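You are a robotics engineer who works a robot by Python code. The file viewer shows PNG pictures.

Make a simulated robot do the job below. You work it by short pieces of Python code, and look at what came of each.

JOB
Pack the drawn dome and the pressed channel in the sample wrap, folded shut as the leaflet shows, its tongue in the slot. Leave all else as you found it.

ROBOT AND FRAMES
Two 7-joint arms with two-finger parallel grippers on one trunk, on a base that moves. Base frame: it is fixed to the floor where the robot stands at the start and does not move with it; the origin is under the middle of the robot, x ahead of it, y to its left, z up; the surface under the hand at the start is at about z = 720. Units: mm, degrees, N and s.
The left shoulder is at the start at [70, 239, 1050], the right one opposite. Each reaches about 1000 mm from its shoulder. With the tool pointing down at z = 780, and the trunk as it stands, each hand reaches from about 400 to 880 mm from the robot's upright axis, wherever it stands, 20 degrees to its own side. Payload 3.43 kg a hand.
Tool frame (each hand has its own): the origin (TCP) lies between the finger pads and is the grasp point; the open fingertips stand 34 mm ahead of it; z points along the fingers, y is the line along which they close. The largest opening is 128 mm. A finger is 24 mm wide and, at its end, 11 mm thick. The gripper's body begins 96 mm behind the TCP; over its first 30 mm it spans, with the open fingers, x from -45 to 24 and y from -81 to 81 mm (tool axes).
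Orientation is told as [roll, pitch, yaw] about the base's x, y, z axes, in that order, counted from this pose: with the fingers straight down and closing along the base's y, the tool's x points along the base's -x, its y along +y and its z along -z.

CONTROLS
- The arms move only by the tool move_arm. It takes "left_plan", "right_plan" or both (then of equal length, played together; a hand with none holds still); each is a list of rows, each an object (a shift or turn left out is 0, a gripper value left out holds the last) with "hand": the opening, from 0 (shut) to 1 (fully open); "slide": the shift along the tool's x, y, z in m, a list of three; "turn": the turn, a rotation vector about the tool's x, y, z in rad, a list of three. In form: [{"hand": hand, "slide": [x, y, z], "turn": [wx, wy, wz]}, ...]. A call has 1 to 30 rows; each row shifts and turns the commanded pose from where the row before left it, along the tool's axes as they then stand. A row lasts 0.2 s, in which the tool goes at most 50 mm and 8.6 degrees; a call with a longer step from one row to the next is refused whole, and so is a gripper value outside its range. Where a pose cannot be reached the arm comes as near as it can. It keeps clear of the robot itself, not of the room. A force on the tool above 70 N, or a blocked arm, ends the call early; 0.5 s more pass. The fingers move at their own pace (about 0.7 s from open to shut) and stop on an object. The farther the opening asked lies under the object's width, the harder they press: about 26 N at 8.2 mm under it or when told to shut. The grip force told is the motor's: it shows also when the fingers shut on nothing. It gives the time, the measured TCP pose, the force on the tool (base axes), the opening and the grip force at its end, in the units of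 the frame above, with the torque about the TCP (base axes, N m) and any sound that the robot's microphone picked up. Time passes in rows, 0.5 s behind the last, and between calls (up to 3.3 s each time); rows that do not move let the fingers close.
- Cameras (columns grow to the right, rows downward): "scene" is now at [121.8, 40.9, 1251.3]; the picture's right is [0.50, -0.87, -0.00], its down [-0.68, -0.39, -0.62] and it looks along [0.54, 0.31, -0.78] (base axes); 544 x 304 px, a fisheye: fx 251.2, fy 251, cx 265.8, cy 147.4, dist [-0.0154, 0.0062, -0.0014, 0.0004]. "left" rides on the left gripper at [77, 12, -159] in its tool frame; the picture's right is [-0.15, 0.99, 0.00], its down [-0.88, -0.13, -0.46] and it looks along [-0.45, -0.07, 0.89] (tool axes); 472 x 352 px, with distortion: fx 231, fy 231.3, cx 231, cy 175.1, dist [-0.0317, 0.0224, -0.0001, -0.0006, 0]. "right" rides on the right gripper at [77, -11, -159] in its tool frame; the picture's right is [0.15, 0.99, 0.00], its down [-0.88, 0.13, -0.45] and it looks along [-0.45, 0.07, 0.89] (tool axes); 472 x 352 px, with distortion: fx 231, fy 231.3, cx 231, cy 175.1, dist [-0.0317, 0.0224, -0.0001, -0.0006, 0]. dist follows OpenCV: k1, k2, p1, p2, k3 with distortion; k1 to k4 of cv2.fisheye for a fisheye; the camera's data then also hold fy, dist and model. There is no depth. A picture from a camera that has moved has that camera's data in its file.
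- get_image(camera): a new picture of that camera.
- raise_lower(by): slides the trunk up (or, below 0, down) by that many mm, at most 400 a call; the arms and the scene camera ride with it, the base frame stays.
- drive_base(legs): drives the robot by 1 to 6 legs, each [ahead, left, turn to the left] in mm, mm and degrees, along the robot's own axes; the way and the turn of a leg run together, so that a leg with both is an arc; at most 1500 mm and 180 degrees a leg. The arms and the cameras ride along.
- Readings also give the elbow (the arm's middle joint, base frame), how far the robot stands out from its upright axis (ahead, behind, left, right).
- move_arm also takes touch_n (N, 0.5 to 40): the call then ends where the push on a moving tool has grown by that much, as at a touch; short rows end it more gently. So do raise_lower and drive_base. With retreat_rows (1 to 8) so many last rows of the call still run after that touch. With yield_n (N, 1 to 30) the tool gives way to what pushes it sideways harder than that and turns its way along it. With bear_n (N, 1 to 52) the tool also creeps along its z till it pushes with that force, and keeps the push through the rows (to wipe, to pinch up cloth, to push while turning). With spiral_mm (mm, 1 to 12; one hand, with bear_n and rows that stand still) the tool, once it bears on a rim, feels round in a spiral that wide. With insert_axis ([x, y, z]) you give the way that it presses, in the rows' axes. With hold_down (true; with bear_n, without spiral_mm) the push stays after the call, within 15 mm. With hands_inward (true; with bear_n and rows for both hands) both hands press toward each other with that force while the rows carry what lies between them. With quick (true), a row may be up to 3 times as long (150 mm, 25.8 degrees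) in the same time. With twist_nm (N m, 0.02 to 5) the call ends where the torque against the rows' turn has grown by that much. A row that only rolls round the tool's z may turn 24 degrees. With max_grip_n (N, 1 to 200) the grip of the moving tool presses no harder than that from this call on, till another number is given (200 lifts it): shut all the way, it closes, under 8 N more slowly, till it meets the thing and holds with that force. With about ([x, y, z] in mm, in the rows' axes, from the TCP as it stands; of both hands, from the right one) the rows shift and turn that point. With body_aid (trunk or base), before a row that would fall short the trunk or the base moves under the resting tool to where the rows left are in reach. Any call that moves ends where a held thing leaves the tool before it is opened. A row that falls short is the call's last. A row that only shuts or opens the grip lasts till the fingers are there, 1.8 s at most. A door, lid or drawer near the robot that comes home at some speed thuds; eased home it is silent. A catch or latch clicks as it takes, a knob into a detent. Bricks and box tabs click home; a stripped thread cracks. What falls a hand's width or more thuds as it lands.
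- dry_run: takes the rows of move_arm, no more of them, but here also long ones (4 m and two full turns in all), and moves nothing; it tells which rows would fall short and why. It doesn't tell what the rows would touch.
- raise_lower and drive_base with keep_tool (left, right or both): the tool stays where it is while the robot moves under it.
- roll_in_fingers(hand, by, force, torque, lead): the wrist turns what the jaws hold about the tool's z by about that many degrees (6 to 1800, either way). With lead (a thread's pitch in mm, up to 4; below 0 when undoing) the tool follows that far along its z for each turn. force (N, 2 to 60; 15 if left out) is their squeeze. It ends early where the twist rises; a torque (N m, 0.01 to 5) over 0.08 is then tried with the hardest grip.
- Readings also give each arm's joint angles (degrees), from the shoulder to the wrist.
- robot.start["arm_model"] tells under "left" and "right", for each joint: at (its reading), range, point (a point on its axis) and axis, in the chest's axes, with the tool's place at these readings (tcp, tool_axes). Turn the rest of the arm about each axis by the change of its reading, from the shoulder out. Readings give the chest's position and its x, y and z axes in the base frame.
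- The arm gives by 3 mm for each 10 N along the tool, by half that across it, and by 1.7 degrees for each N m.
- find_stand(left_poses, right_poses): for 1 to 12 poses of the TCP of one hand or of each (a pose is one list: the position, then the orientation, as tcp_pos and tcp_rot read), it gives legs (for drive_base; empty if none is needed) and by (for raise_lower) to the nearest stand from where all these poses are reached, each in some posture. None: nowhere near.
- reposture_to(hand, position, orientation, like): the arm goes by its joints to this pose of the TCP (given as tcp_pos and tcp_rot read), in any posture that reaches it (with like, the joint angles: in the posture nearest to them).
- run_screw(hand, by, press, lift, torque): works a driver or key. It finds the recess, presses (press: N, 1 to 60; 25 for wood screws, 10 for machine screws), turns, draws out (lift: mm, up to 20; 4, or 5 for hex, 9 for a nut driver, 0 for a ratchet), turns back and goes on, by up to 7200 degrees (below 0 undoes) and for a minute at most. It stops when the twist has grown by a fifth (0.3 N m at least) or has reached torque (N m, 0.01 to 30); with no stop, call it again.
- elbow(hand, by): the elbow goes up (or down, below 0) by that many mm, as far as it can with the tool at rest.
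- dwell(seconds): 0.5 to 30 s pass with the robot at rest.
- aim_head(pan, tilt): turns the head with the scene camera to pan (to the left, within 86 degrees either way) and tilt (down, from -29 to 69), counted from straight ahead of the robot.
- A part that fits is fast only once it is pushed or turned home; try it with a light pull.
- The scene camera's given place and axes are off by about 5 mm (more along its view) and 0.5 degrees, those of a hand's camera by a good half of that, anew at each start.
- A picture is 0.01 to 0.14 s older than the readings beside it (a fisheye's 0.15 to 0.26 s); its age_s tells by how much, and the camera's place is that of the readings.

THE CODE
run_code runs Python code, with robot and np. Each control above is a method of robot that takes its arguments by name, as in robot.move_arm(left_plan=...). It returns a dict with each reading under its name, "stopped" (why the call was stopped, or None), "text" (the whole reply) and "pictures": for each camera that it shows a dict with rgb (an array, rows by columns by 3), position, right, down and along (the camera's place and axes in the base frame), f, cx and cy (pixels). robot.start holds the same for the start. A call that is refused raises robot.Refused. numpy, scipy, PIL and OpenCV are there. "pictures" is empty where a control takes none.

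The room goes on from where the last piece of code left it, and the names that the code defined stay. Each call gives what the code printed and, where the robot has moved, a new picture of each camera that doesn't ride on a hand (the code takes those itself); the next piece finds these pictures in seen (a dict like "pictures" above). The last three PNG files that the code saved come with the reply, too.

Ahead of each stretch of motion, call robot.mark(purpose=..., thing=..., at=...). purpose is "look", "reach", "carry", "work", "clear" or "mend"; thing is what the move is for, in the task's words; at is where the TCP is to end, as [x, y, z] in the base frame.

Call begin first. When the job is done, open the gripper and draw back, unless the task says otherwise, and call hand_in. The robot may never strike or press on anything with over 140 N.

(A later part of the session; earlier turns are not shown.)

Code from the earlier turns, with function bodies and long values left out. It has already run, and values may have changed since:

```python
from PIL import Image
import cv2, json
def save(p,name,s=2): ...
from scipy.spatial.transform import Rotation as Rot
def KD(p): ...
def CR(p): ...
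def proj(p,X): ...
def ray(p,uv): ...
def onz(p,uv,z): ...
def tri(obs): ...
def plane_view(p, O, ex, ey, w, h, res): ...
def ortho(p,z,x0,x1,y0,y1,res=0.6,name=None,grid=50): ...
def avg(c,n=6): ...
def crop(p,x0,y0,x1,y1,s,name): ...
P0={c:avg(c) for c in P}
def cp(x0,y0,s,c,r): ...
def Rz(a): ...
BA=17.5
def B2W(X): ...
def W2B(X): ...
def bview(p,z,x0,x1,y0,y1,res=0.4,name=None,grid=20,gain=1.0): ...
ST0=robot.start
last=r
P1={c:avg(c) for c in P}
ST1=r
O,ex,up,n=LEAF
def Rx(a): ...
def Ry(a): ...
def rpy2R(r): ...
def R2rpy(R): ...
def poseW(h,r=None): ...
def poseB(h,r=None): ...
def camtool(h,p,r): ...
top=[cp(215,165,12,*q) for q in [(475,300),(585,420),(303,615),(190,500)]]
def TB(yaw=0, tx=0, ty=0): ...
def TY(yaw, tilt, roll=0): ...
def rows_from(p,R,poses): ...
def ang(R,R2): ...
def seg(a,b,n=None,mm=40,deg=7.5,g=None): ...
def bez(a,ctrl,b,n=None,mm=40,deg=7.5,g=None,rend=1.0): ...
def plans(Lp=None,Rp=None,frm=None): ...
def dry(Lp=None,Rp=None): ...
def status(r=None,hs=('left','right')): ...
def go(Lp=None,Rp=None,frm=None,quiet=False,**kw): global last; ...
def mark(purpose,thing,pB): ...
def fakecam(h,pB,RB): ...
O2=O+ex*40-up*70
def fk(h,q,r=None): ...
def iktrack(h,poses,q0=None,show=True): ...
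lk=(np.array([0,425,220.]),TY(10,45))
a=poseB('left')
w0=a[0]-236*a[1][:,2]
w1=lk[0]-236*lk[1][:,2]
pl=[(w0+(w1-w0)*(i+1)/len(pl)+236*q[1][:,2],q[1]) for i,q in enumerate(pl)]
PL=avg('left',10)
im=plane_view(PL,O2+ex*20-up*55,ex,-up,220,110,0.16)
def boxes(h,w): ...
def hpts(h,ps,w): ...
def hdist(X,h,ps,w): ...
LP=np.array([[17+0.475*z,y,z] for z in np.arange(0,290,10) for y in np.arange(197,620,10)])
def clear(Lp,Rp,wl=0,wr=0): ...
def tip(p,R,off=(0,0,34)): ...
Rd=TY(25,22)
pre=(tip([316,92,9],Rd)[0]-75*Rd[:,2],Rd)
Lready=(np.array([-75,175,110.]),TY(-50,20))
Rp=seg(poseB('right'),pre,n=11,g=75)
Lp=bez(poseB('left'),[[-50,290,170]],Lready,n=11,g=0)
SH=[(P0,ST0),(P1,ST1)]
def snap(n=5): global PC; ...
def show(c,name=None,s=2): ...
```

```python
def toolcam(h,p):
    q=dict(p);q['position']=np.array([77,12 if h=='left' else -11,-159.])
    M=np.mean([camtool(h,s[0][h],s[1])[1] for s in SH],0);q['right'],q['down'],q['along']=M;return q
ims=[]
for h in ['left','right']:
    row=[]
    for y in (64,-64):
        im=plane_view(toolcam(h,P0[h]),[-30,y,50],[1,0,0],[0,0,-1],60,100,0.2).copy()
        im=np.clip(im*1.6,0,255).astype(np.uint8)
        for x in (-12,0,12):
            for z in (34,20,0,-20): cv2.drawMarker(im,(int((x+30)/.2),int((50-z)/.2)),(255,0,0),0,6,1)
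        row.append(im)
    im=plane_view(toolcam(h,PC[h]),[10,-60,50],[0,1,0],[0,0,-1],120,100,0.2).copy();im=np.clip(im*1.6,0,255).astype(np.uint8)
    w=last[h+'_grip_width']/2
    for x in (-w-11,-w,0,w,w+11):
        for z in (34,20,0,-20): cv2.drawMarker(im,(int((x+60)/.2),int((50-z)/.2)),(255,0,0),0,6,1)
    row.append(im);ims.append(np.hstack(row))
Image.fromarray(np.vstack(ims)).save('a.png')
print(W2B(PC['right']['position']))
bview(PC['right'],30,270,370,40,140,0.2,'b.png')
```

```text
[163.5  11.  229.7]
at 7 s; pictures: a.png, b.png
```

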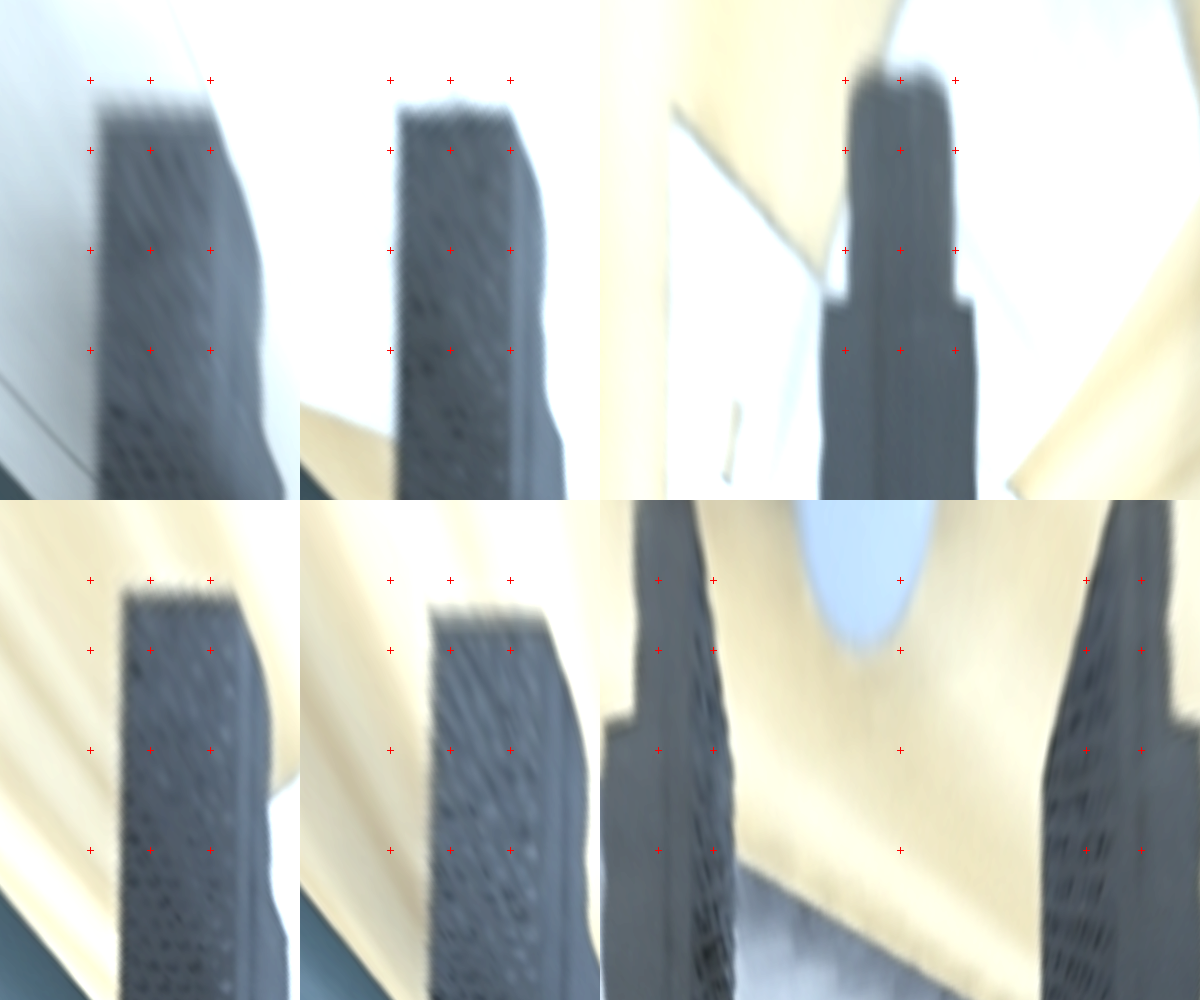

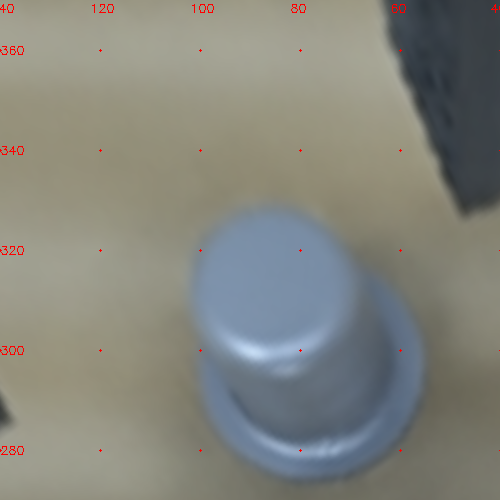

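```python
from scipy.optimize import least_squares
from scipy.ndimage import map_coordinates, gaussian_filter
CN={h:(np.array([77,12 if h=='left' else -11,-159.]),CR(toolcam(h,P0[h]))) for h in ['left','right']}
CAL={c:np.zeros(6) for c in ['left','right','scene']}
def setcam(p,pos,M):
    q=dict(p);q['position']=pos;q['right'],q['down'],q['along']=M;return q
def rawcam(c,p,r):
    if c=='scene': return p
    t,R=poseW(c,r);pos=(t+R@CN[c][0]+p['position'])/2
    u,s,vt=np.linalg.svd(CN[c][1]@R.T+CR(p));return setcam(p,pos,u@vt)
def corr(p,d):
    M=CR(p);return setcam(p,p['position']+M.T@d[:3],Rot.from_rotvec(np.radians(d[3:])).as_matrix()@M)
def outline(D):
    a,b,sw,sf,fw,bk,lip,tg,hw,ht=D
    half=[(-a-fw,b),(-a,b),(-hw,b),(-hw,b+sw),(-ht,b+sw+sf),(ht,b+sw+sf),(hw,b+sw),(hw,b),(a,b),(a+bk,b),(a+bk+lip,b-11),(a+bk+lip,20),(a+bk+lip+6,20),(a+bk+lip+tg,14)]
    return np.array(half+[(x,-y) for x,y in half[::-1]],float)
D0=np.array([51,76.2,42,60,43.5,148,25,14,49.5,41.5])
def samples(D):
    Q=outline(D);Q0=outline(D0);A=[];N=[]
    for i in range(len(Q)):
        j=(i+1)%len(Q);l=np.linalg.norm(Q0[j]-Q0[i])
        if l<20: continue
        d=(Q0[j]-Q0[i])/l
        for t in np.arange(6,l-5,5)/l: A.append(Q[i]+(Q[j]-Q[i])*t);N.append([-d[1],d[0]])
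    return np.array(A),np.array(N)
def place(A,x): return B2W(np.c_[A,np.zeros(len(A))]@Rz(x[2]).T+[x[0],x[1],x[3]])
def findedge(p,X,Xn,rad):
    uv=proj(p,X);nn=proj(p,X+Xn)-uv
    tt=proj(p,X+np.cross([0,0,1],Xn))-uv;tt/=np.linalg.norm(tt,axis=1)[:,None]+1e-9
    nn=nn-tt*(nn*tt).sum(1)[:,None];nn/=np.linalg.norm(nn,axis=1)[:,None]+1e-9
    im=p['rgb'].astype(float);Bc=im[...,2];H,W=Bc.shape;s=np.arange(-rad-3,rad+3.01,.25);out=[]
    for i in range(len(X)):
        q=uv[i]+s[:,None]*nn[i]
        if q.min()<1 or q[:,0].max()>W-2 or q[:,1].max()>H-2: continue
        v=map_coordinates(Bc,[q[:,1],q[:,0]],order=1);rr=map_coordinates(im[...,0],[q[:,1],q[:,0]],order=1)
        if rr.min()<100 or (v-rr)[0]<8 or (v-rr)[-1]>-5: continue
        g=-np.gradient(gaussian_filter(v,3));k=np.argmax(g[8:-8])+8;w=np.clip(g[k-8:k+9]-.4*g[k],0,None)
        if g[k]<1.2: continue
        out.append((i,uv[i]+nn[i]*(w@s[k-8:k+9]/w.sum()),nn[i]))
    return out
FO={'left':[((12,64),(612,267)),((-12,64),(610,316)),((12,-64),(314,310)),((-12,-64),(327,355))],
    'right':[((12,-64),(313,253)),((-12,-64),(314,304)),((12,64),(613,296)),((-12,64),(598,341)),((12,-37.3),(377,262)),((-12,-37.3),(376,307)),((12,37.3),(554,288)),((-12,37.3),(543,334))]}
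def bundle(views,it=3):
    x=np.r_[3,0,0,2.5,D0,CAL['left'],CAL['right'],CAL['scene'],32,np.zeros(6*len(views))]
    ci={'left':14,'right':20,'scene':26}
    cam=lambda x,k:corr(corr(views[k][1],x[ci[views[k][0]]:][:6]),x[33+6*k:][:6])
    for rad in [7,3,2][:it]:
        A,N=samples(x[4:14]);X=place(A,x);Xn=np.c_[N,np.zeros(len(N))]@Rz(BA+x[2]).T
        obs=[findedge(cam(x,k),X,Xn,rad) for k in range(len(views))]
        obs=[[np.array(z) for z in zip(*o)] if o else None for o in obs]
        def res(x,parts=False):
            X=place(samples(x[4:14])[0],x);o=[]
            for k,ob in enumerate(obs):
                if ob is None: continue
                e=((proj(cam(x,k),X[ob[0]])-ob[1])*ob[2]).sum(1);o.append(e/np.sqrt(1+np.abs(e))/0.7)
            for h in FO:
                q=corr(setcam(P0[h],*CN[h]),x[ci[h]:][:6])
                o.append(((proj(q,[(a[0]*11.5/12,a[1],x[32]) for a,b in FO[h]])-(np.array([b for a,b in FO[h]])/2-.5))/0.7).ravel())
                o.append(x[ci[h]:][:6]/[3,3,4,.3,.3,.3])
            o+=[x[26:32]/[5,5,8,.5,.5,.5],(x[4:14]-D0)/1.5,[(x[3]-2.5)/2,(x[32]-33)/1.5],(x[33:].reshape(-1,6)/[.7,.7,.7,.1,.1,.1]).ravel()]
            return o if parts else np.concatenate(o)
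        x=least_squares(res,x).x
    print([ (len(o),round(float(np.std(o))*.7,2)) for o in res(x,True)])
    print('blank',x[:4].round(2).tolist(),'D',x[4:14],'tipz',x[32])
    for c in ci: CAL[c]=x[ci[c]:][:6];print(c,CAL[c].round(2).tolist())
    print(x[33:].reshape(-1,6))
    return x
views=[(c,rawcam(c,s[0][c],s[1])) for s in SH for c in ['left','right','scene']]
xb=bundle(views)
def C(c,k=-1): return corr(rawcam(c,SH[k][0][c],SH[k][1]),CAL[c])
bview(C('right'),1.5,170,370,-100,180,0.3,'a.png')
```

```text
[(183, 0.1), (157, 0.13), (219, 0.16), (44, 0.11), (139, 0.1), (198, 0.13), (136, 0.09), (17, 0.19), (212, 0.15), (8, 0.51), (6, 0.36), (16, 0.78), (6, 0.45), (6, 0.33), (10, 0.15), (2, 0.37), (54, 0.23)]
blank [4.61, -0.98, 0.29, 1.9] D [ 50.7  75.9  42.2  60.   42.9 148.3  24.5  14.2  49.   41.1] tipz 30.983315390007686
left [0.72, -1.33, 2.84, 0.27, 0.23, -0.08]
right [-0.73, 4.14, 4.19, 0.34, -0.05, 0.12]
scene [4.8, 0.57, 3.37, -0.1, -0.25, 0.01]
[[-0.   0.1 -0.1  0.   0.  -0. ]
 [ 0.1  0.3  0.2  0.  -0.  -0. ]
 [-0.3 -0.  -0.4 -0.   0.1 -0. ]
 [ 0.  -0.3 -0.2 -0.   0.  -0. ]
 [ 0.1 -0.  -0.2 -0.  -0.   0. ]
 [ 0.5 -0.1  0.4  0.  -0.1  0. ]
 [ 0.4 -0.  -0.1  0.  -0.1  0. ]
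 [-0.2 -0.5 -0.3 -0.1  0.   0. ]
 [-0.1  0.2 -0.  -0.  -0.   0. ]]
at 7 s; pictures: a.png
```

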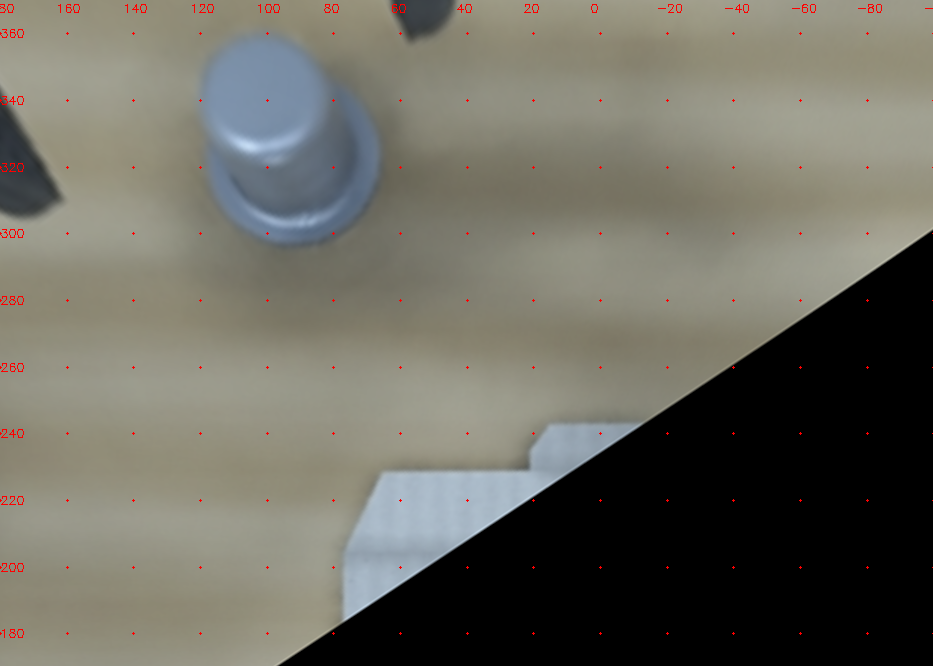

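```python
BO=B2W([xb[0],xb[1],0]);BA+=xb[2];DB=xb[4:14]
gd=tip([321,92.6,11],Rd)
mark('reach','drawn dome',gd[0])
a=poseB('right');pl=seg(a,(gd[0]-8*Rd[:,2],Rd),n=2)+[(gd[0],Rd),(gd[0],Rd,0)]
go(Rp=pl)
snap();save(PC['right'],'right.png')
```

```text
t 9.9 stopped: None [("right joints allow a turn about the tool's z of", [160.0, -180.0])]
  right tcp [310.4  85.9  39.5] tip [322.1  91.3   8. ] rpy [ -0.1 -22.3  25.2] F [-0.4  0.2  0. ] T [0.0, -0.02, 0.0] g 0.2 19.1 
     elbow [ -56.8 -137.9  276.2] j [82.2, -8.7, -81.2, 30.5, 71.7, -66.6, 15.0]
at 10 s; pictures: scene, right.png
```

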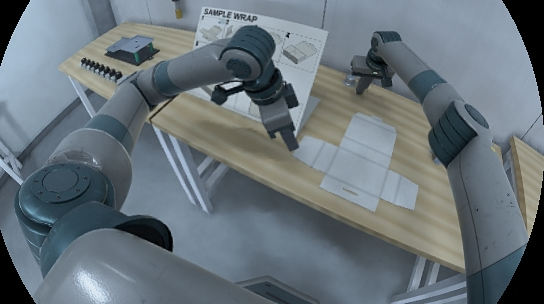

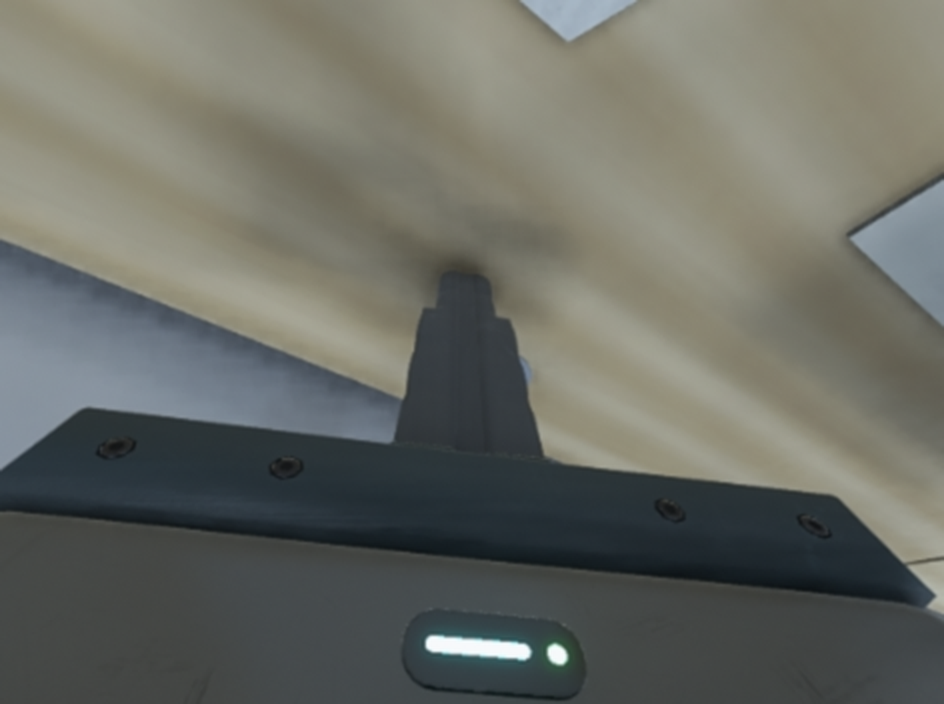

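```python
print(last['text'])
crop(PC['scene'],330,55,400,115,12,'a.png')
crop(PC['right'],190,110,310,240,7,'b.png')
crop(SH[2][0]['right'],195,95,260,160,12,'c.png')
print(W2B(onz(C('right'),[(264,180),(266,186),(263,193)],28)),W2B(onz(C('right'),[(264,180),(266,186),(263,193)],2)))
print(W2B(onz(C('right'),[(0,120),(195,199)],720)))
```

```text
time: 9.9
left_tcp_pos: [241.7, 364.4, 830.8]
left_tcp_rot: [0.3, -20.2, -32.6]
left_force: [-0.2, -0.3, 0.4]
left_wrist_torque: [0.02, 0.02, -0.02]
left_grip_width: 0.0
left_grasp_force: 19.3
left_joint angles: [58.7, 45.9, -49.6, 139.7, 76.0, -100.1, 31.5]
left_elbow: [24.7, 670.8, 905.9]
right_tcp_pos: [640.5, 398.5, 759.5]
right_tcp_rot: [-0.1, -22.3, 43.0]
right_force: [-0.5, 0.1, 0.0]
right_wrist_torque: [0.01, -0.02, 0.0]
right_grip_width: 0.2
right_grasp_force: 19.1
right_joint angles: [82.2, -8.7, -81.2, 30.5, 71.7, -66.6, 15.0]
right_elbow: [359.2, 73.2, 996.2]
right joints allow a turn about the tool's z of: [160.0, -180.0]
trunk travel left (down, up): [-530.0, 410.0]
robot x, y, heading: [-146.9, 62.6, 18.0]
stands out: [878.0, 299.0, 615.0, 306.0]
chest position: [-143.3, 60.9, 1049.9]
chest axes: [[0.9513, 0.3081, -0.0045], [-0.3081, 0.9514, -0.0016], [0.0038, 0.0029, 1.0]]
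head pan, tilt: [30.0, 51.3]
[[ 984.   700.4 -692. ]
 [1020.1  745.2 -692. ]
 [1085.1  775.3 -692. ]] [[1007.9  721.2 -718. ]
 [1045.2  767.3 -718. ]
 [1112.2  798.3 -718. ]]
[[421.8 -90.5   0. ]
 [424.9 104.8   0. ]]
at 10 s; pictures: a.png, b.png, c.png
```

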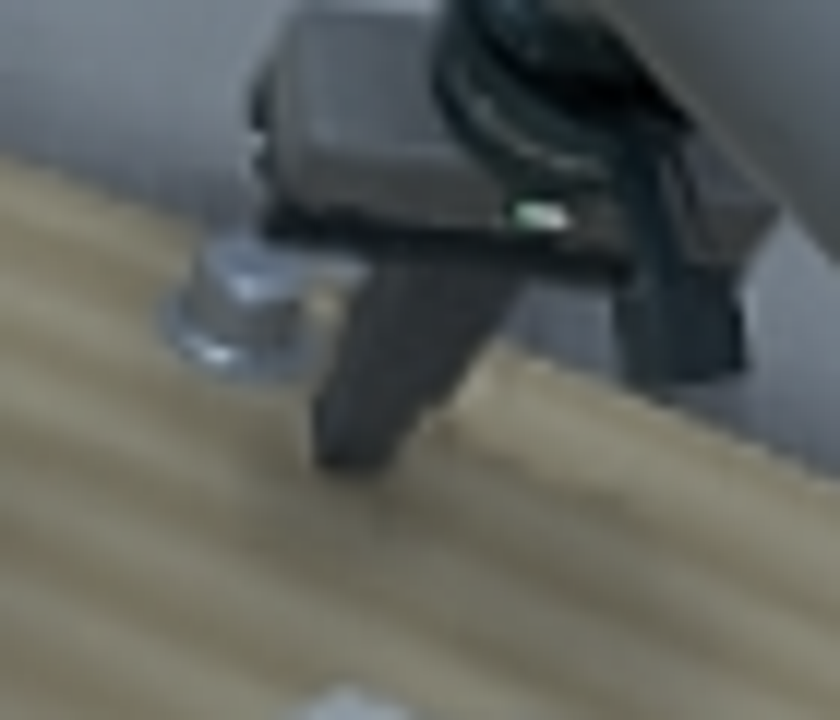

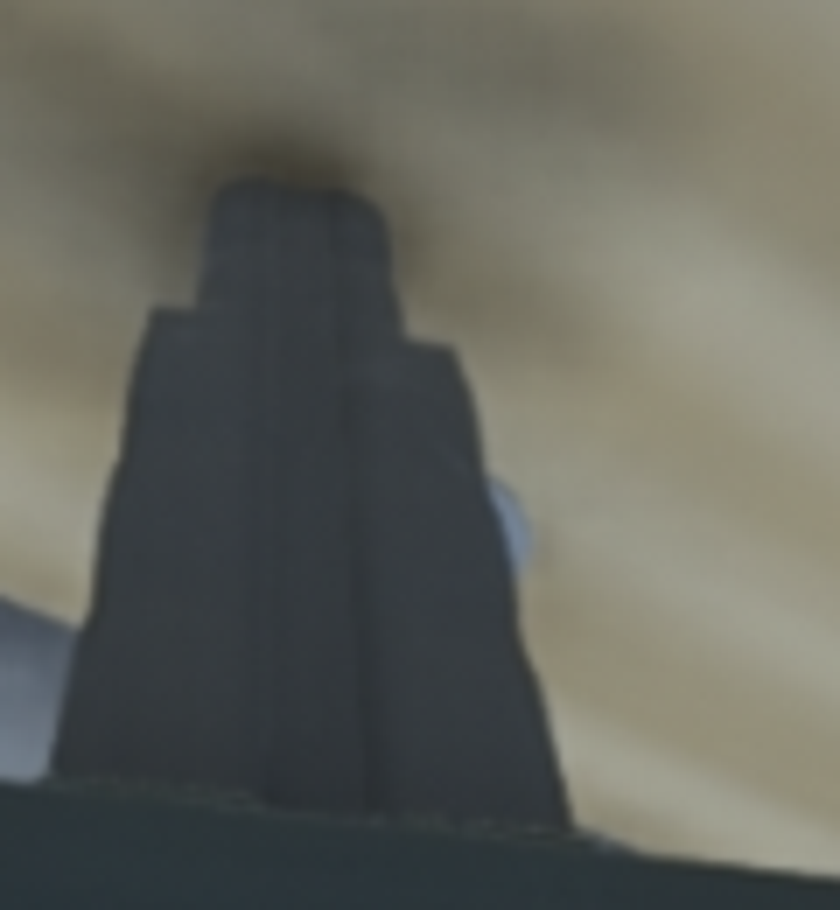

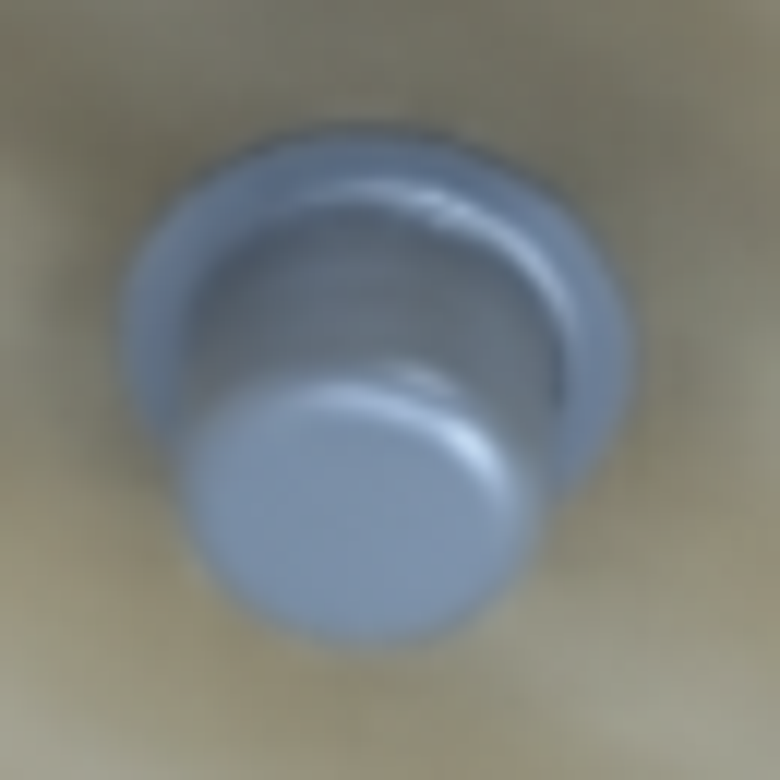

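```python
print(W2B(onz(C('scene'),[cp(330,55,12,*q) for q in [(160,320),(318,345),(235,385)]],721)))
print(W2B(onz(C('scene'),[cp(330,55,12,250,265)],748)))
print(W2B(onz(C('right'),[(263,180),(266,186),(263,192)],722)))
a=bview(C('scene'),1,280,450,30,200,0.3);b=bview(C('right'),1.5,280,450,30,200,0.3);c=bview(C('scene',2),1,280,450,30,200,0.3)
Image.fromarray(np.hstack([a,b,c])).save('a.png')
for t in (30,35,40,45):
    R_=TY(23,t);ps=tip([380,124,7],R_,(12,0,33));print(t,end=' ');dry(Rp=[ps]);iktrack('right',[ps])
```

```text
[[357.6 159.5   1. ]
 [376.  112.    1. ]
 [338.9 129.5   1. ]]
[[363.6 137.6  28. ]]
[[345.2 145.7   2. ]
 [351.2 154.7   2. ]
 [361.7 159.1   2. ]]
30 right hand would fall short: row 1 (row 1: the arm is stretched; short by 57.0 mm and 6.0 degrees; no clear posture reaches the last pose from here; it does with the base 100.0 mm ahead and 0.0 to the left; with body_aid the robot looks for a place from which the rows are in reach)
right err 47.9 1.9 q [ 83. -21. -98.   4.  95. -55.   2.] elbow [-87. -54. 276.] wrist [230.  56. 237.]
35 right hand would fall short: row 1 (row 1: the arm is stretched; short by 42.0 mm and 7.0 degrees; no clear posture reaches the last pose from here; it does with the base 100.0 mm ahead and 0.0 to the left; with body_aid the robot looks for a place from which the rows are in reach)
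right err 69.3 6.8 q [  82.   -7. -100.   36.   70.  -50.   34.] elbow [ -56. -152.  264.] wrist [206.  50. 195.]
40 every row is in reach
right err 2.2 0.1 q [ 80. -19. -79.   9.  70. -43.   7.] elbow [-81. -69. 269.] wrist [228.  60. 220.]
45 every row is in reach
right err 0.0 0.0 q [ 78.  -9. -84.  32.  59. -42.  27.] elbow [ -61. -141.  248.] wrist [213.  53. 206.]
at 10 s; pictures: scene, a.png
```

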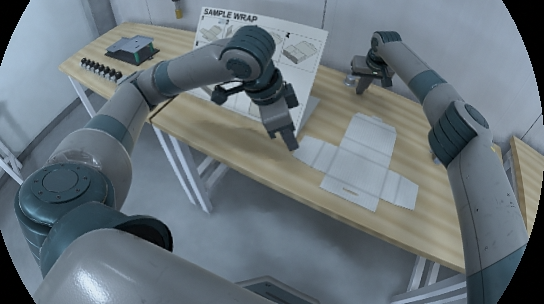

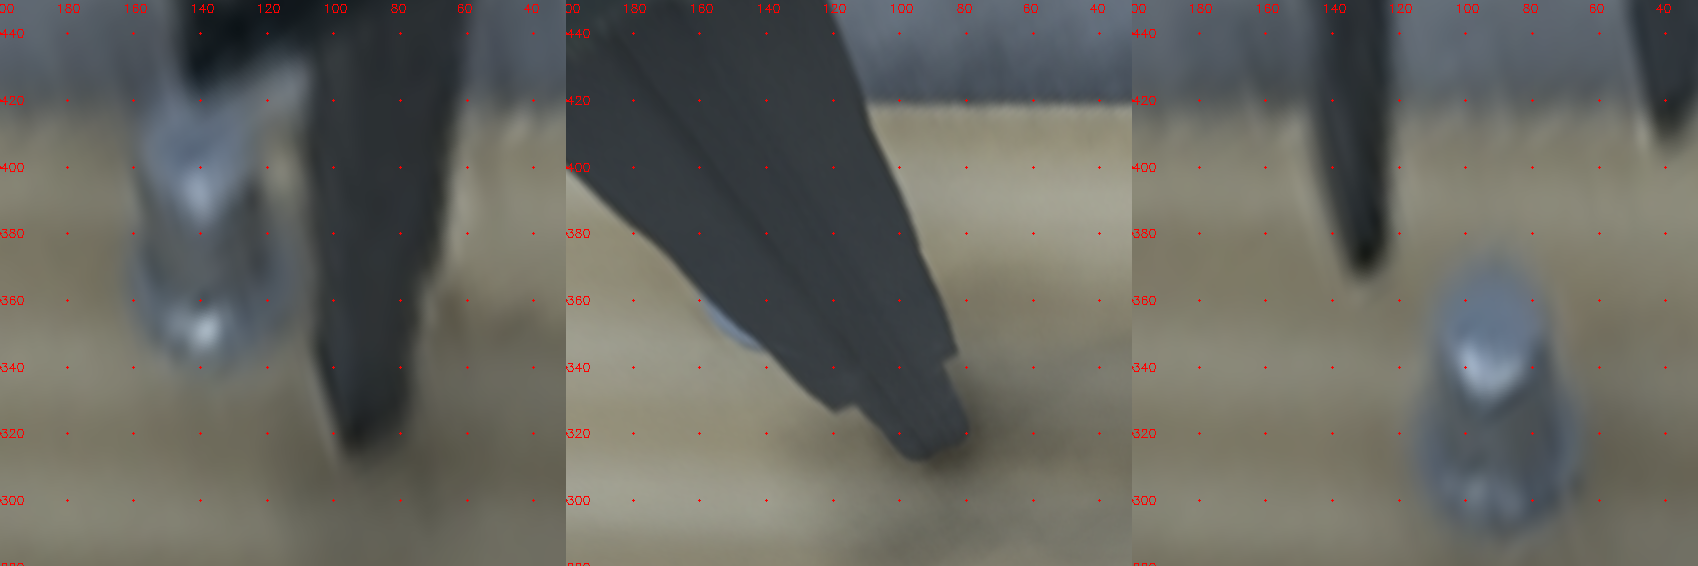

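```python
Rd=TY(26,42);hd=Rz(26)[:,0]
gd=tip(np.array([367,136,8.])+1.5*hd,Rd,(12,0,32))
iktrack('right',[gd])
mark('mend','drawn dome',gd[0])
pre=(gd[0]-22*hd+[0,0,14],Rd)
go(Rp=bez(poseB('right'),[poseB('right')[0]+[0,15,8]],pre,n=4,g=76))
snap();save(PC['right'],'right.png')
a=bview(C('right'),1.5,310,420,80,200,0.2,grid=10);b=bview(C('right'),28,310,420,80,200,0.2,grid=10)
Image.fromarray(np.hstack([a,b])).save('a.png')
p,R=poseB('right');print(p+R@[12,38,31],p+R@[12,-38,31],camtool('right',PC['right'],last)[0],pre[0])
```

```text
right err 0.0 0.0 q [ 79. -11. -82.  28.  64. -44.  19.] elbow [ -65. -124.  253.] wrist [215.  62. 215.]
t 11.9 stopped: None [("right joints allow a turn about the tool's z of", [170.0, -200.0])]
  right tcp [337.4 121.2  55.2] tip [357.8 131.2  29.9] rpy [ -0.2 -41.8  26.4] F [ 0.6 -0.3 -0.1] T [0.01, 0.01, 0.01] g 76.3 0.1 
     elbow [ -51.5 -183.9  262.5] j [80.5, -2.8, -86.7, 46.0, 60.0, -48.2, 31.2]
[331.1 160.4  24. ] [364.8  92.2  24.2] [  78.1  -12.1 -157.5] [337.3 121.5  53.8]
at 12 s; pictures: scene, right.png, a.png
```

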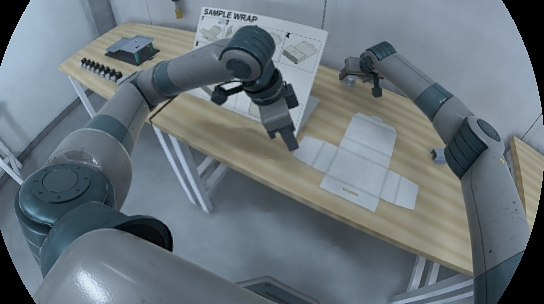

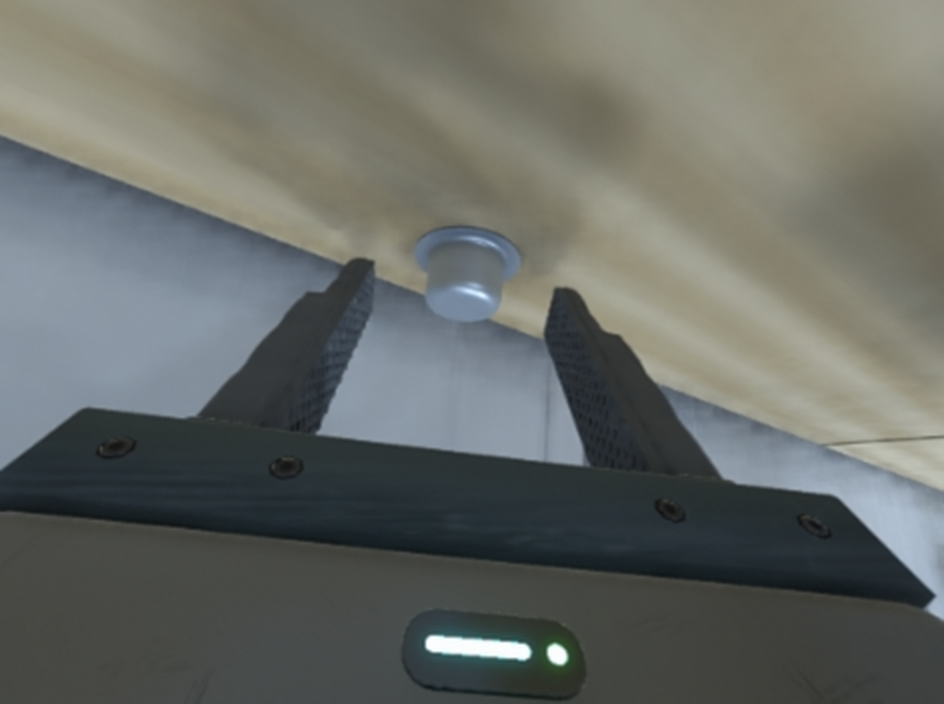

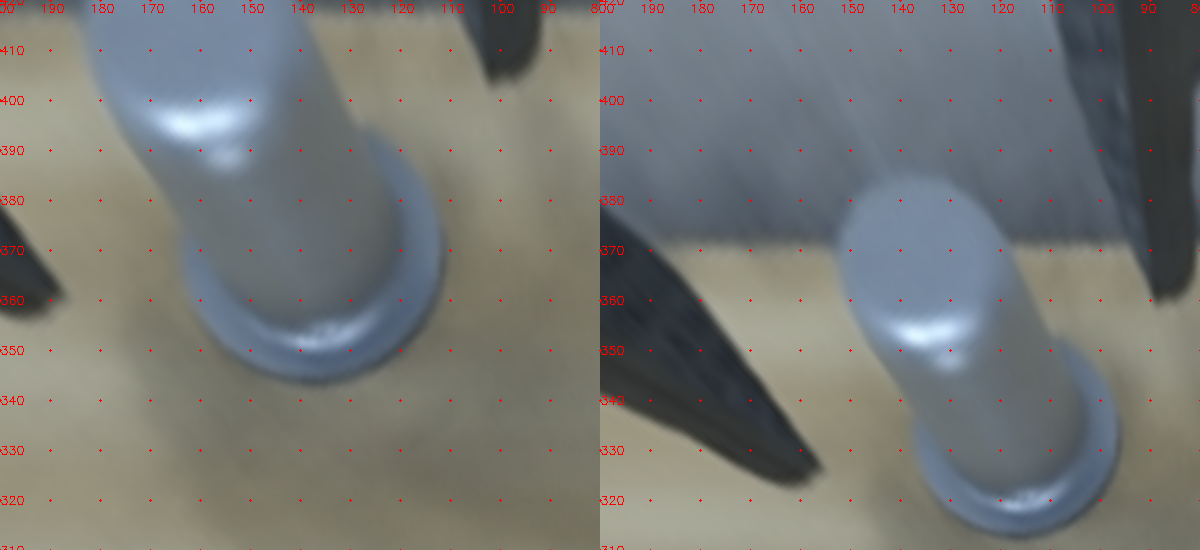

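```python
DC=np.array([369.3,137.2,0])
gd=tip(DC+[0,0,7.5]+0.5*hd,Rd,(12,0,32))
mark('reach','drawn dome',gd[0])
go(Rp=[(gd[0]-7*hd+[0,0,3],Rd,66),(gd[0],Rd,62),(gd[0],Rd,62),(gd[0],Rd,0)],max_grip_n=6)
snap();save(PC['right'],'right.png');print(gd[0])
```

```text
t 16.0 stopped: None [('left_mean force', [-0.02, 0.0, 0.01]), ('right_mean force', [0.09, -0.05, -0.05]), ("right joints allow a turn about the tool's z of", [160.0, -190.0])]
  right tcp [356.9 132.4  38.3] tip [377.3 142.5  13.1] rpy [  0.2 -42.1  25.9] F [-0.9 -0.3  0.5] T [0.01, -0.01, 0.0] g 35.8 6.5 
     elbow [ -59.7 -135.9  255.1] j [79.2, -9.6, -84.2, 30.9, 64.0, -44.2, 21.1]
[358.5 131.9  39.3]
at 16 s; pictures: scene, right.png
```

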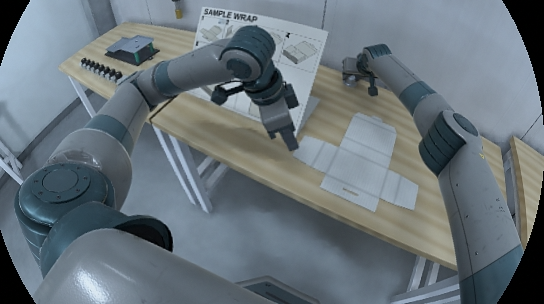

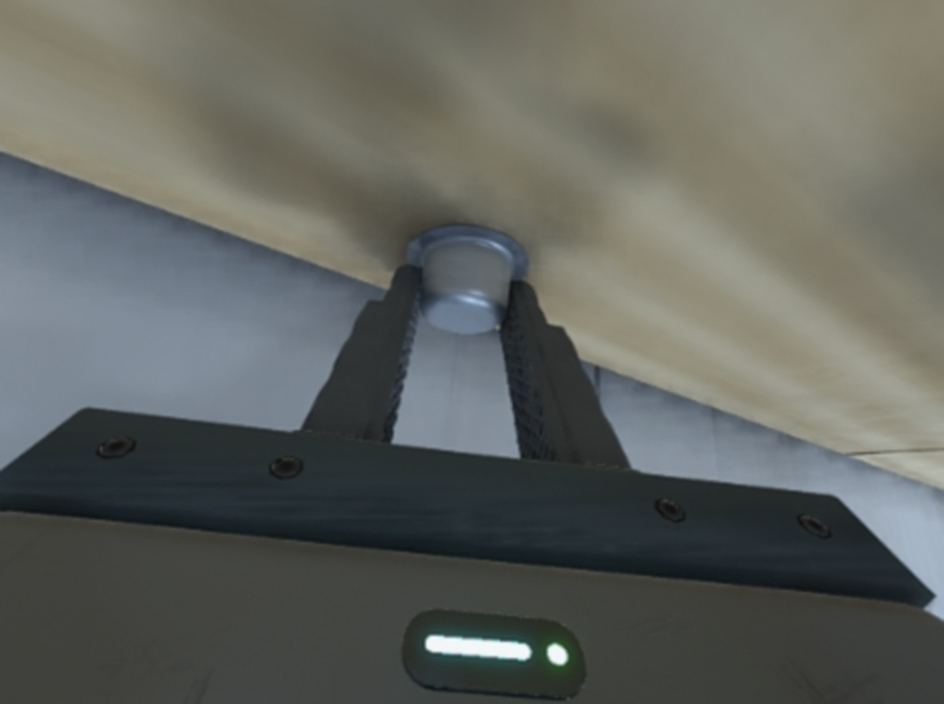

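```python
def campose(h,p):
    R=(CN[h][1].T@CR(p)).T
    return W2B(p['position']-R@CN[h][0]),Rz(-BA)@R
for h in ['left','right']:
    for s in SH:
        a=campose(h,s[0][h]);b=poseB(h,s[1]);f=fk(h,s[1][h+'_joint angles'],s[1])
        print(h,a[0],b[0]-a[0],f[0]-a[0],R2rpy(a[1]).round(2).tolist(),R2rpy(b[1]))
Rpl=TY(65,42)
pl_=tip([8,41,7.5+3],Rpl,(12,0,32));a=poseB('right')
Rp=bez(a,[a[0]+[-15,-8,60],pl_[0]+[60,0,90]],(pl_[0]+[0,0,7],Rpl),mm=38)
clear([poseB('left')],Rp,0,60);dry(Rp=Rp);iktrack('right',Rp[-1:])
```

```text
left [ 35.  155.6 168.5] [2.  0.2 0.5] [-3.  -0.8  2.7] [-0.06, 0.05, -17.76] [  0.    0.  -17.7]
left [-187.2  385.5  168.9] [-0.8 -0.1  0. ] [-4.1 -1.4  2.3] [-0.03, 0.03, 0.22] [-0.1  0.   0.3]
left [-81.6 176.8 109.9] [ 1.9 -1.6  0.8] [-1.9 -2.9  3. ] [0.33, -20.28, -50.11] [  0.4 -20.2 -50.3]
left [-81.6 176.7 110. ] [ 1.9 -1.5  0.8] [-1.9 -2.7  2.9] [0.32, -20.27, -50.11] [  0.3 -20.2 -50.4]
left [-81.6 176.7 110. ] [ 1.8 -1.5  0.8] [-1.5 -2.7  3.5] [0.33, -20.27, -50.11] [  0.3 -20.2 -50.4]
left [-81.6 176.7 110. ] [ 1.9 -1.6  0.8] [-1.5 -2.6  3.3] [0.32, -20.28, -50.11] [  0.3 -20.2 -50.4]
right [  -1.9 -237.6  246.6] [ 0.4 -0.1  0.3] [-4.1  0.1  2.1] [-0.1, 0.06, -17.76] [  0.    0.1 -17.8]
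right [-102.4   -0.1  247.3] [-0.8  1.5 -0.5] [-4.5  0.2  2.2] [-0.17, 0.02, 0.18] [-0.3 -0.1  0.2]
right [273.3  75.9 111.1] [-1.2  1.2  1.6] [-4.1 -0.6  4.3] [0.17, -21.98, 24.5] [  0.2 -21.9  24.5]
right [310.2  84.7  39.3] [0.2 1.2 0.2] [-3.7  0.5  3.7] [-0.18, -22.29, 25.23] [ -0.1 -22.3  25.2]
right [338.2 120.2  53.6] [-0.8  1.   1.6] [-3.1 -1.2  4.6] [-0.18, -41.9, 26.34] [ -0.2 -41.8  26.4]
right [358.9 131.6  38.5] [-2.   0.8 -0.2] [-3.8 -0.3  4.4] [0.04, -42.04, 26.0] [  0.2 -42.1  25.9]
min clearance hand-hand, L-leaflet, R-leaflet, L z, R z: [103.  106.1  78.7  74.7  16. ]
every row is in reach
right err 0.0 0.0 q [ 77.  34. -92. 121.  56. -50.  31.] elbow [-107. -448.  247.] wrist [ -64. -114.  225.]
at 16 s; pictures: scene
```

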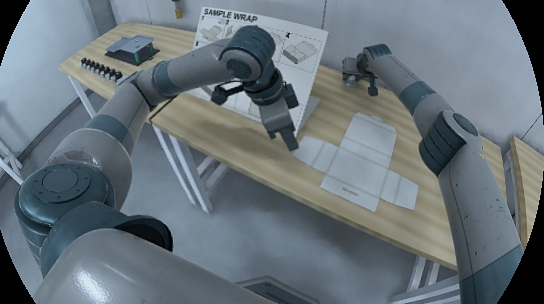

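```python
CN['right']=(np.array([77.2,-11.5,-158.6]),CN['right'][1]);CN['left']=(np.array([77.4,11.7,-158.8]),CN['left'][1])
def rawcam(c,p,r): return p
poseR=poseB
_pc={}
def poseB(h,r=None):
    key=(h,last['time'])
    if key not in _pc:
        p,R=campose(h,robot.get_image(camera=h)['pictures'][h]);_pc[key]=(p,Rot.from_matrix(R).as_matrix())
    return _pc[key][0].copy(),_pc[key][1].copy()
mark('carry','drawn dome',pl_[0])
go(Rp=Rp)
snap();save(PC['right'],'right.png');save(PC['left'],'left.png');print(Rp[-1][0])
```

```text
t 19.6 stopped: None [("right joints allow a turn about the tool's z of", [200.0, -290.0])]
  right tcp [ 1.2 30.2 52. ] tip [10.8 50.7 26.6] rpy [  0.2 -41.8  64.6] F [-0.   0.2  0.5] T [0.02, -0.05, 0.03] g 35.8 7.0 
     elbow [-109.1 -447.6  243.1] j [76.6, 33.9, -90.7, 122.1, 56.1, -51.4, 31.0]
[ 2.7 29.7 49.3]
at 20 s; pictures: scene, right.png, left.png
```

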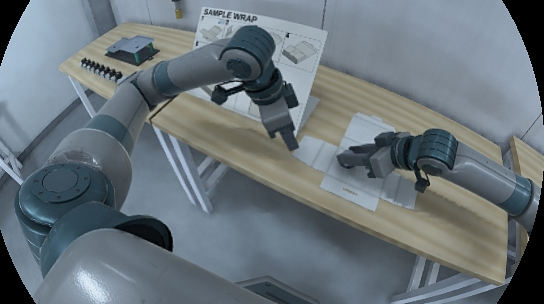

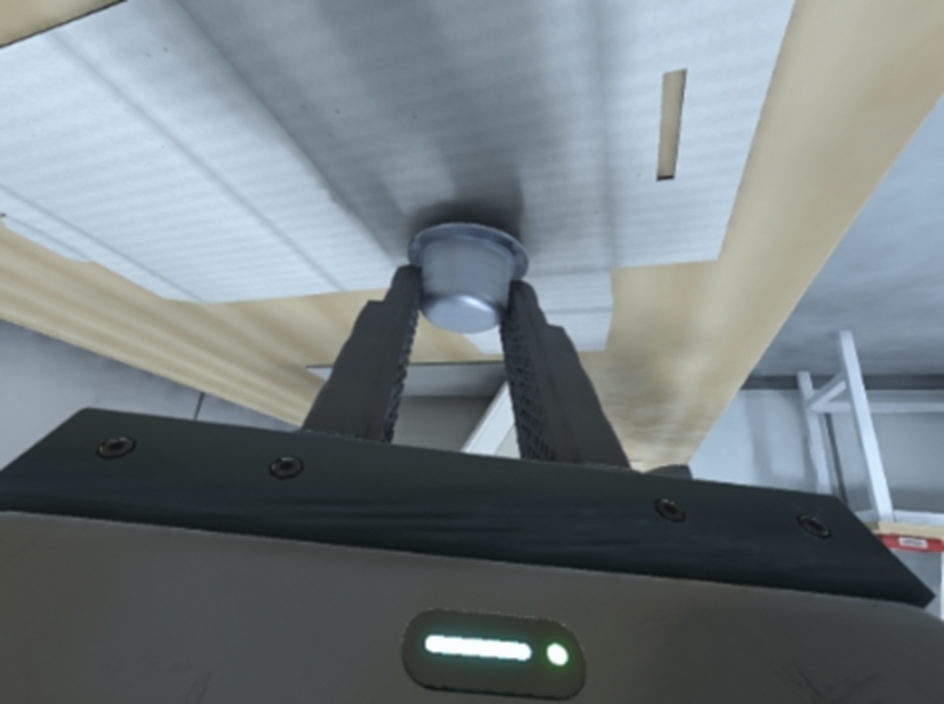

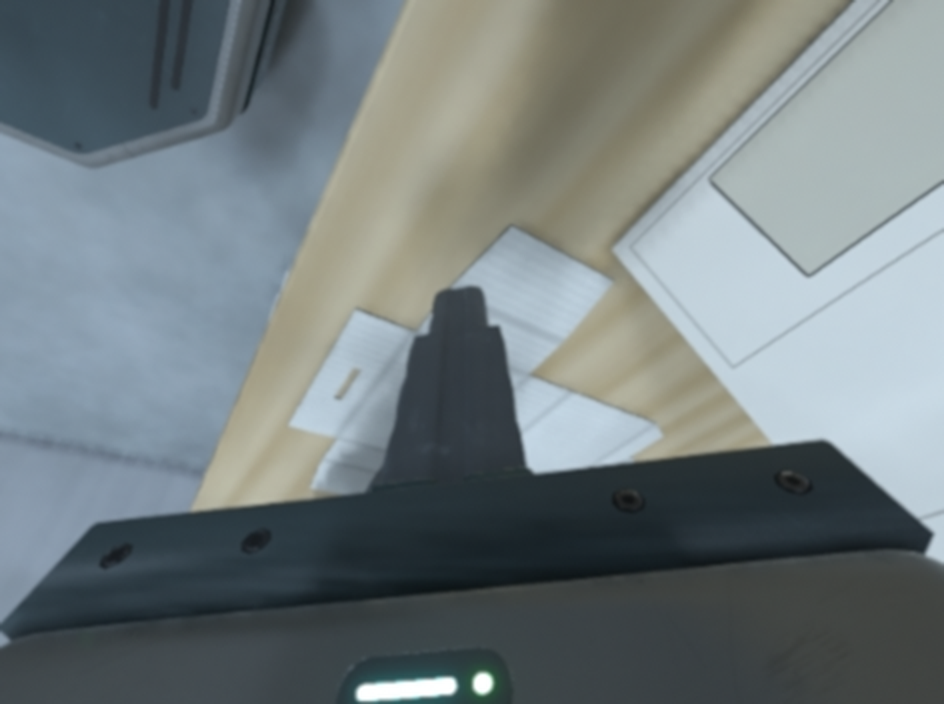

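```python
Q=W2B(onz(C('right',0),top,746.5));CH=Q.mean(0);d=(Q[3]-Q[0]+Q[2]-Q[1]);cy_=np.degrees(np.arctan2(d[1],d[0]))+180;print(CH,cy_)
a=poseB('right')
go(Rp=seg(a,(a[0]+[1,0,-12.5],a[1]),n=3),touch_n=2.5)
a=poseB('right')
mark('clear','drawn dome',a[0]+[0,-15,45])
Rc=TY(cy_,0);gc=tip([CH[0],CH[1],9],Rc)
Rp=[(a[0],a[1],62)]+bez(a,[a[0]+[-5,-15,90],gc[0]+[-30,40,110]],(gc[0]+[0,0,42],Rc),mm=40,g=62)
go(Rp=Rp[:2],quiet=True)
mark('reach','pressed channel',gc[0])
go(Rp=Rp[2:])
snap();save(PC['right'],'right.png')
bview(C('right'),26.5,130,250,-300,-170,0.2,'a.png',grid=10);
```

```text
[ 185.2 -237.    26.5] 121.41424996246747
t 21.1 stopped: stopped in row 3 (right hand): the force on the tool changed by as much as was asked; the commanded pose now lies on the row's line, as far along as the tool got [("right joints allow a turn about the tool's z of", [200.0, -290.0]), ('stopped in row 3 (right hand)', "the force on the tool changed by as much as was asked; the commanded pose now lies on the row's line, as far along as the tool got")]
  right tcp [ 3.4 30.5 38.9] tip [12.9 51.1 13.6] rpy [  0.3 -41.9  64.6] F [-0.1  0.4  0.4] T [0.0, -0.02, 0.0] g 35.8 6.8 
     elbow [-108.9 -447.3  235.9] j [75.3, 33.8, -91.0, 121.3, 54.9, -50.7, 30.6]
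t 24.7 stopped: None [("right joints allow a turn about the tool's z of", [250.0, -90.0])]
  right tcp [ 182.8 -237.7   86.8] tip [ 182.6 -237.6   52.8] rpy [  0.2  -0.2 121.5] F [0.8 0.1 0.3] T [0.01, -0.01, 0.03] g 61.9 0.1 
     elbow [ -93.3 -432.9  355.7] j [94.7, 32.0, -99.5, 74.1, 96.0, -84.5, -79.8]
at 25 s; pictures: scene, right.png, a.png
```

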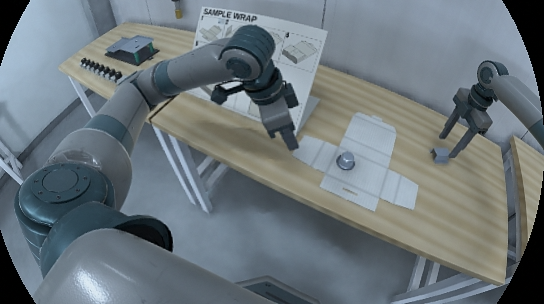

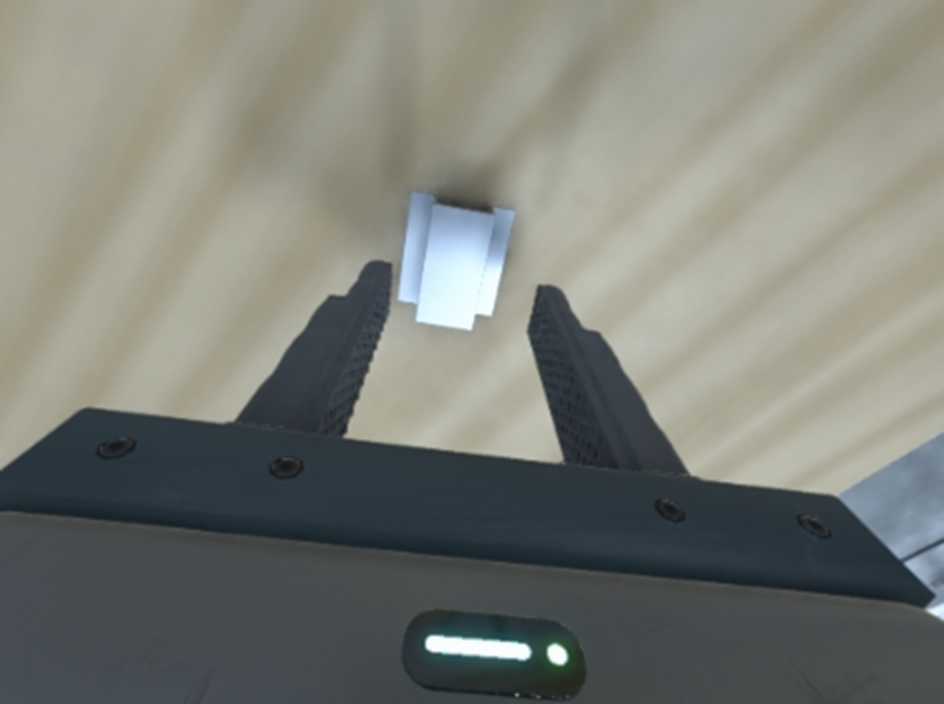

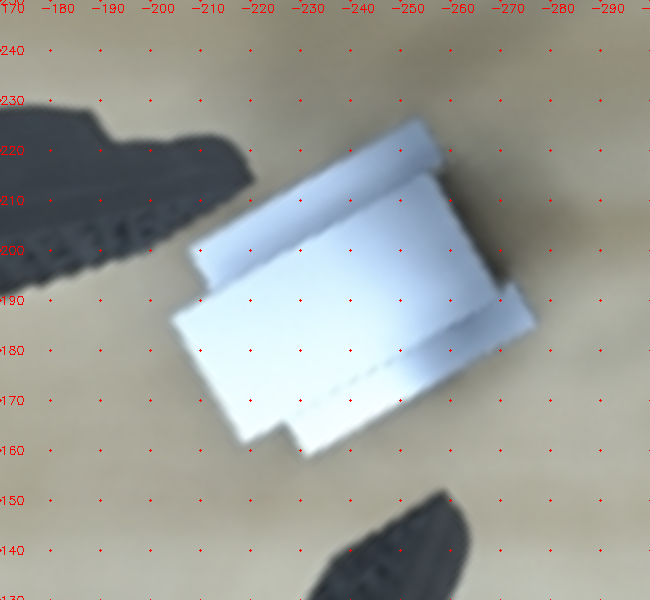

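```python
Rc=TY(120,0);gc=tip([188.4,-237.4,8],Rc)
a=poseB('right')
go(Rp=[(gc[0]+[0,0,18],Rc,54),(gc[0]+[0,0,3],Rc,54),(gc[0],Rc,54),(gc[0],Rc,0)],max_grip_n=9)
if 24<last['right_grip_width']<34:
    a=poseB('right');zc=a[0][2]
    Rq=TY(180,0);pc_=(np.array([8,-40,zc+1.5]),Rq)
    Rp=bez(a,[a[0]+[0,0,60],pc_[0]+[10,-10,60]],(pc_[0]+[0,0,6],Rq),mm=36)
    clear([poseB('left')],Rp,0,60);dry(Rp=Rp)
    mark('carry','pressed channel',pc_[0])
    go(Rp=Rp)
snap();save(PC['right'],'right.png')
```

```text
t 27.9 stopped: None [("right joints allow a turn about the tool's z of", [250.0, -90.0])]
  right tcp [ 188.6 -236.9   39.1] tip [ 188.8 -236.8    5.1] rpy [ -0.4   0.  120.1] F [-0.3 -0.1  0.3] T [-0.02, -0.02, 0.03] g 30.1 8.1 
     elbow [ -92.1 -433.6  329.4] j [90.6, 31.3, -99.5, 72.5, 93.1, -81.0, -79.0]
min clearance hand-hand, L-leaflet, R-leaflet, L z, R z: [122.  106.4 163.1  75.2  12.6]
every row is in reach
t 30.2 stopped: None [("right joints allow a turn about the tool's z of", [270.0, -70.0])]
  right tcp [  8.5 -38.2  46.8] tip [  8.2 -38.2  12.8] rpy [ -0.   -0.4 179.7] F [ 0.4 -0.3 -0.7] T [0.02, 0.0, -0.03] g 30.1 7.8 
     elbow [ -61.7 -363.3  335.3] j [91.9, 22.0, -99.5, 105.6, 89.5, -81.2, -96.0]
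at 30 s; pictures: scene, right.png
```

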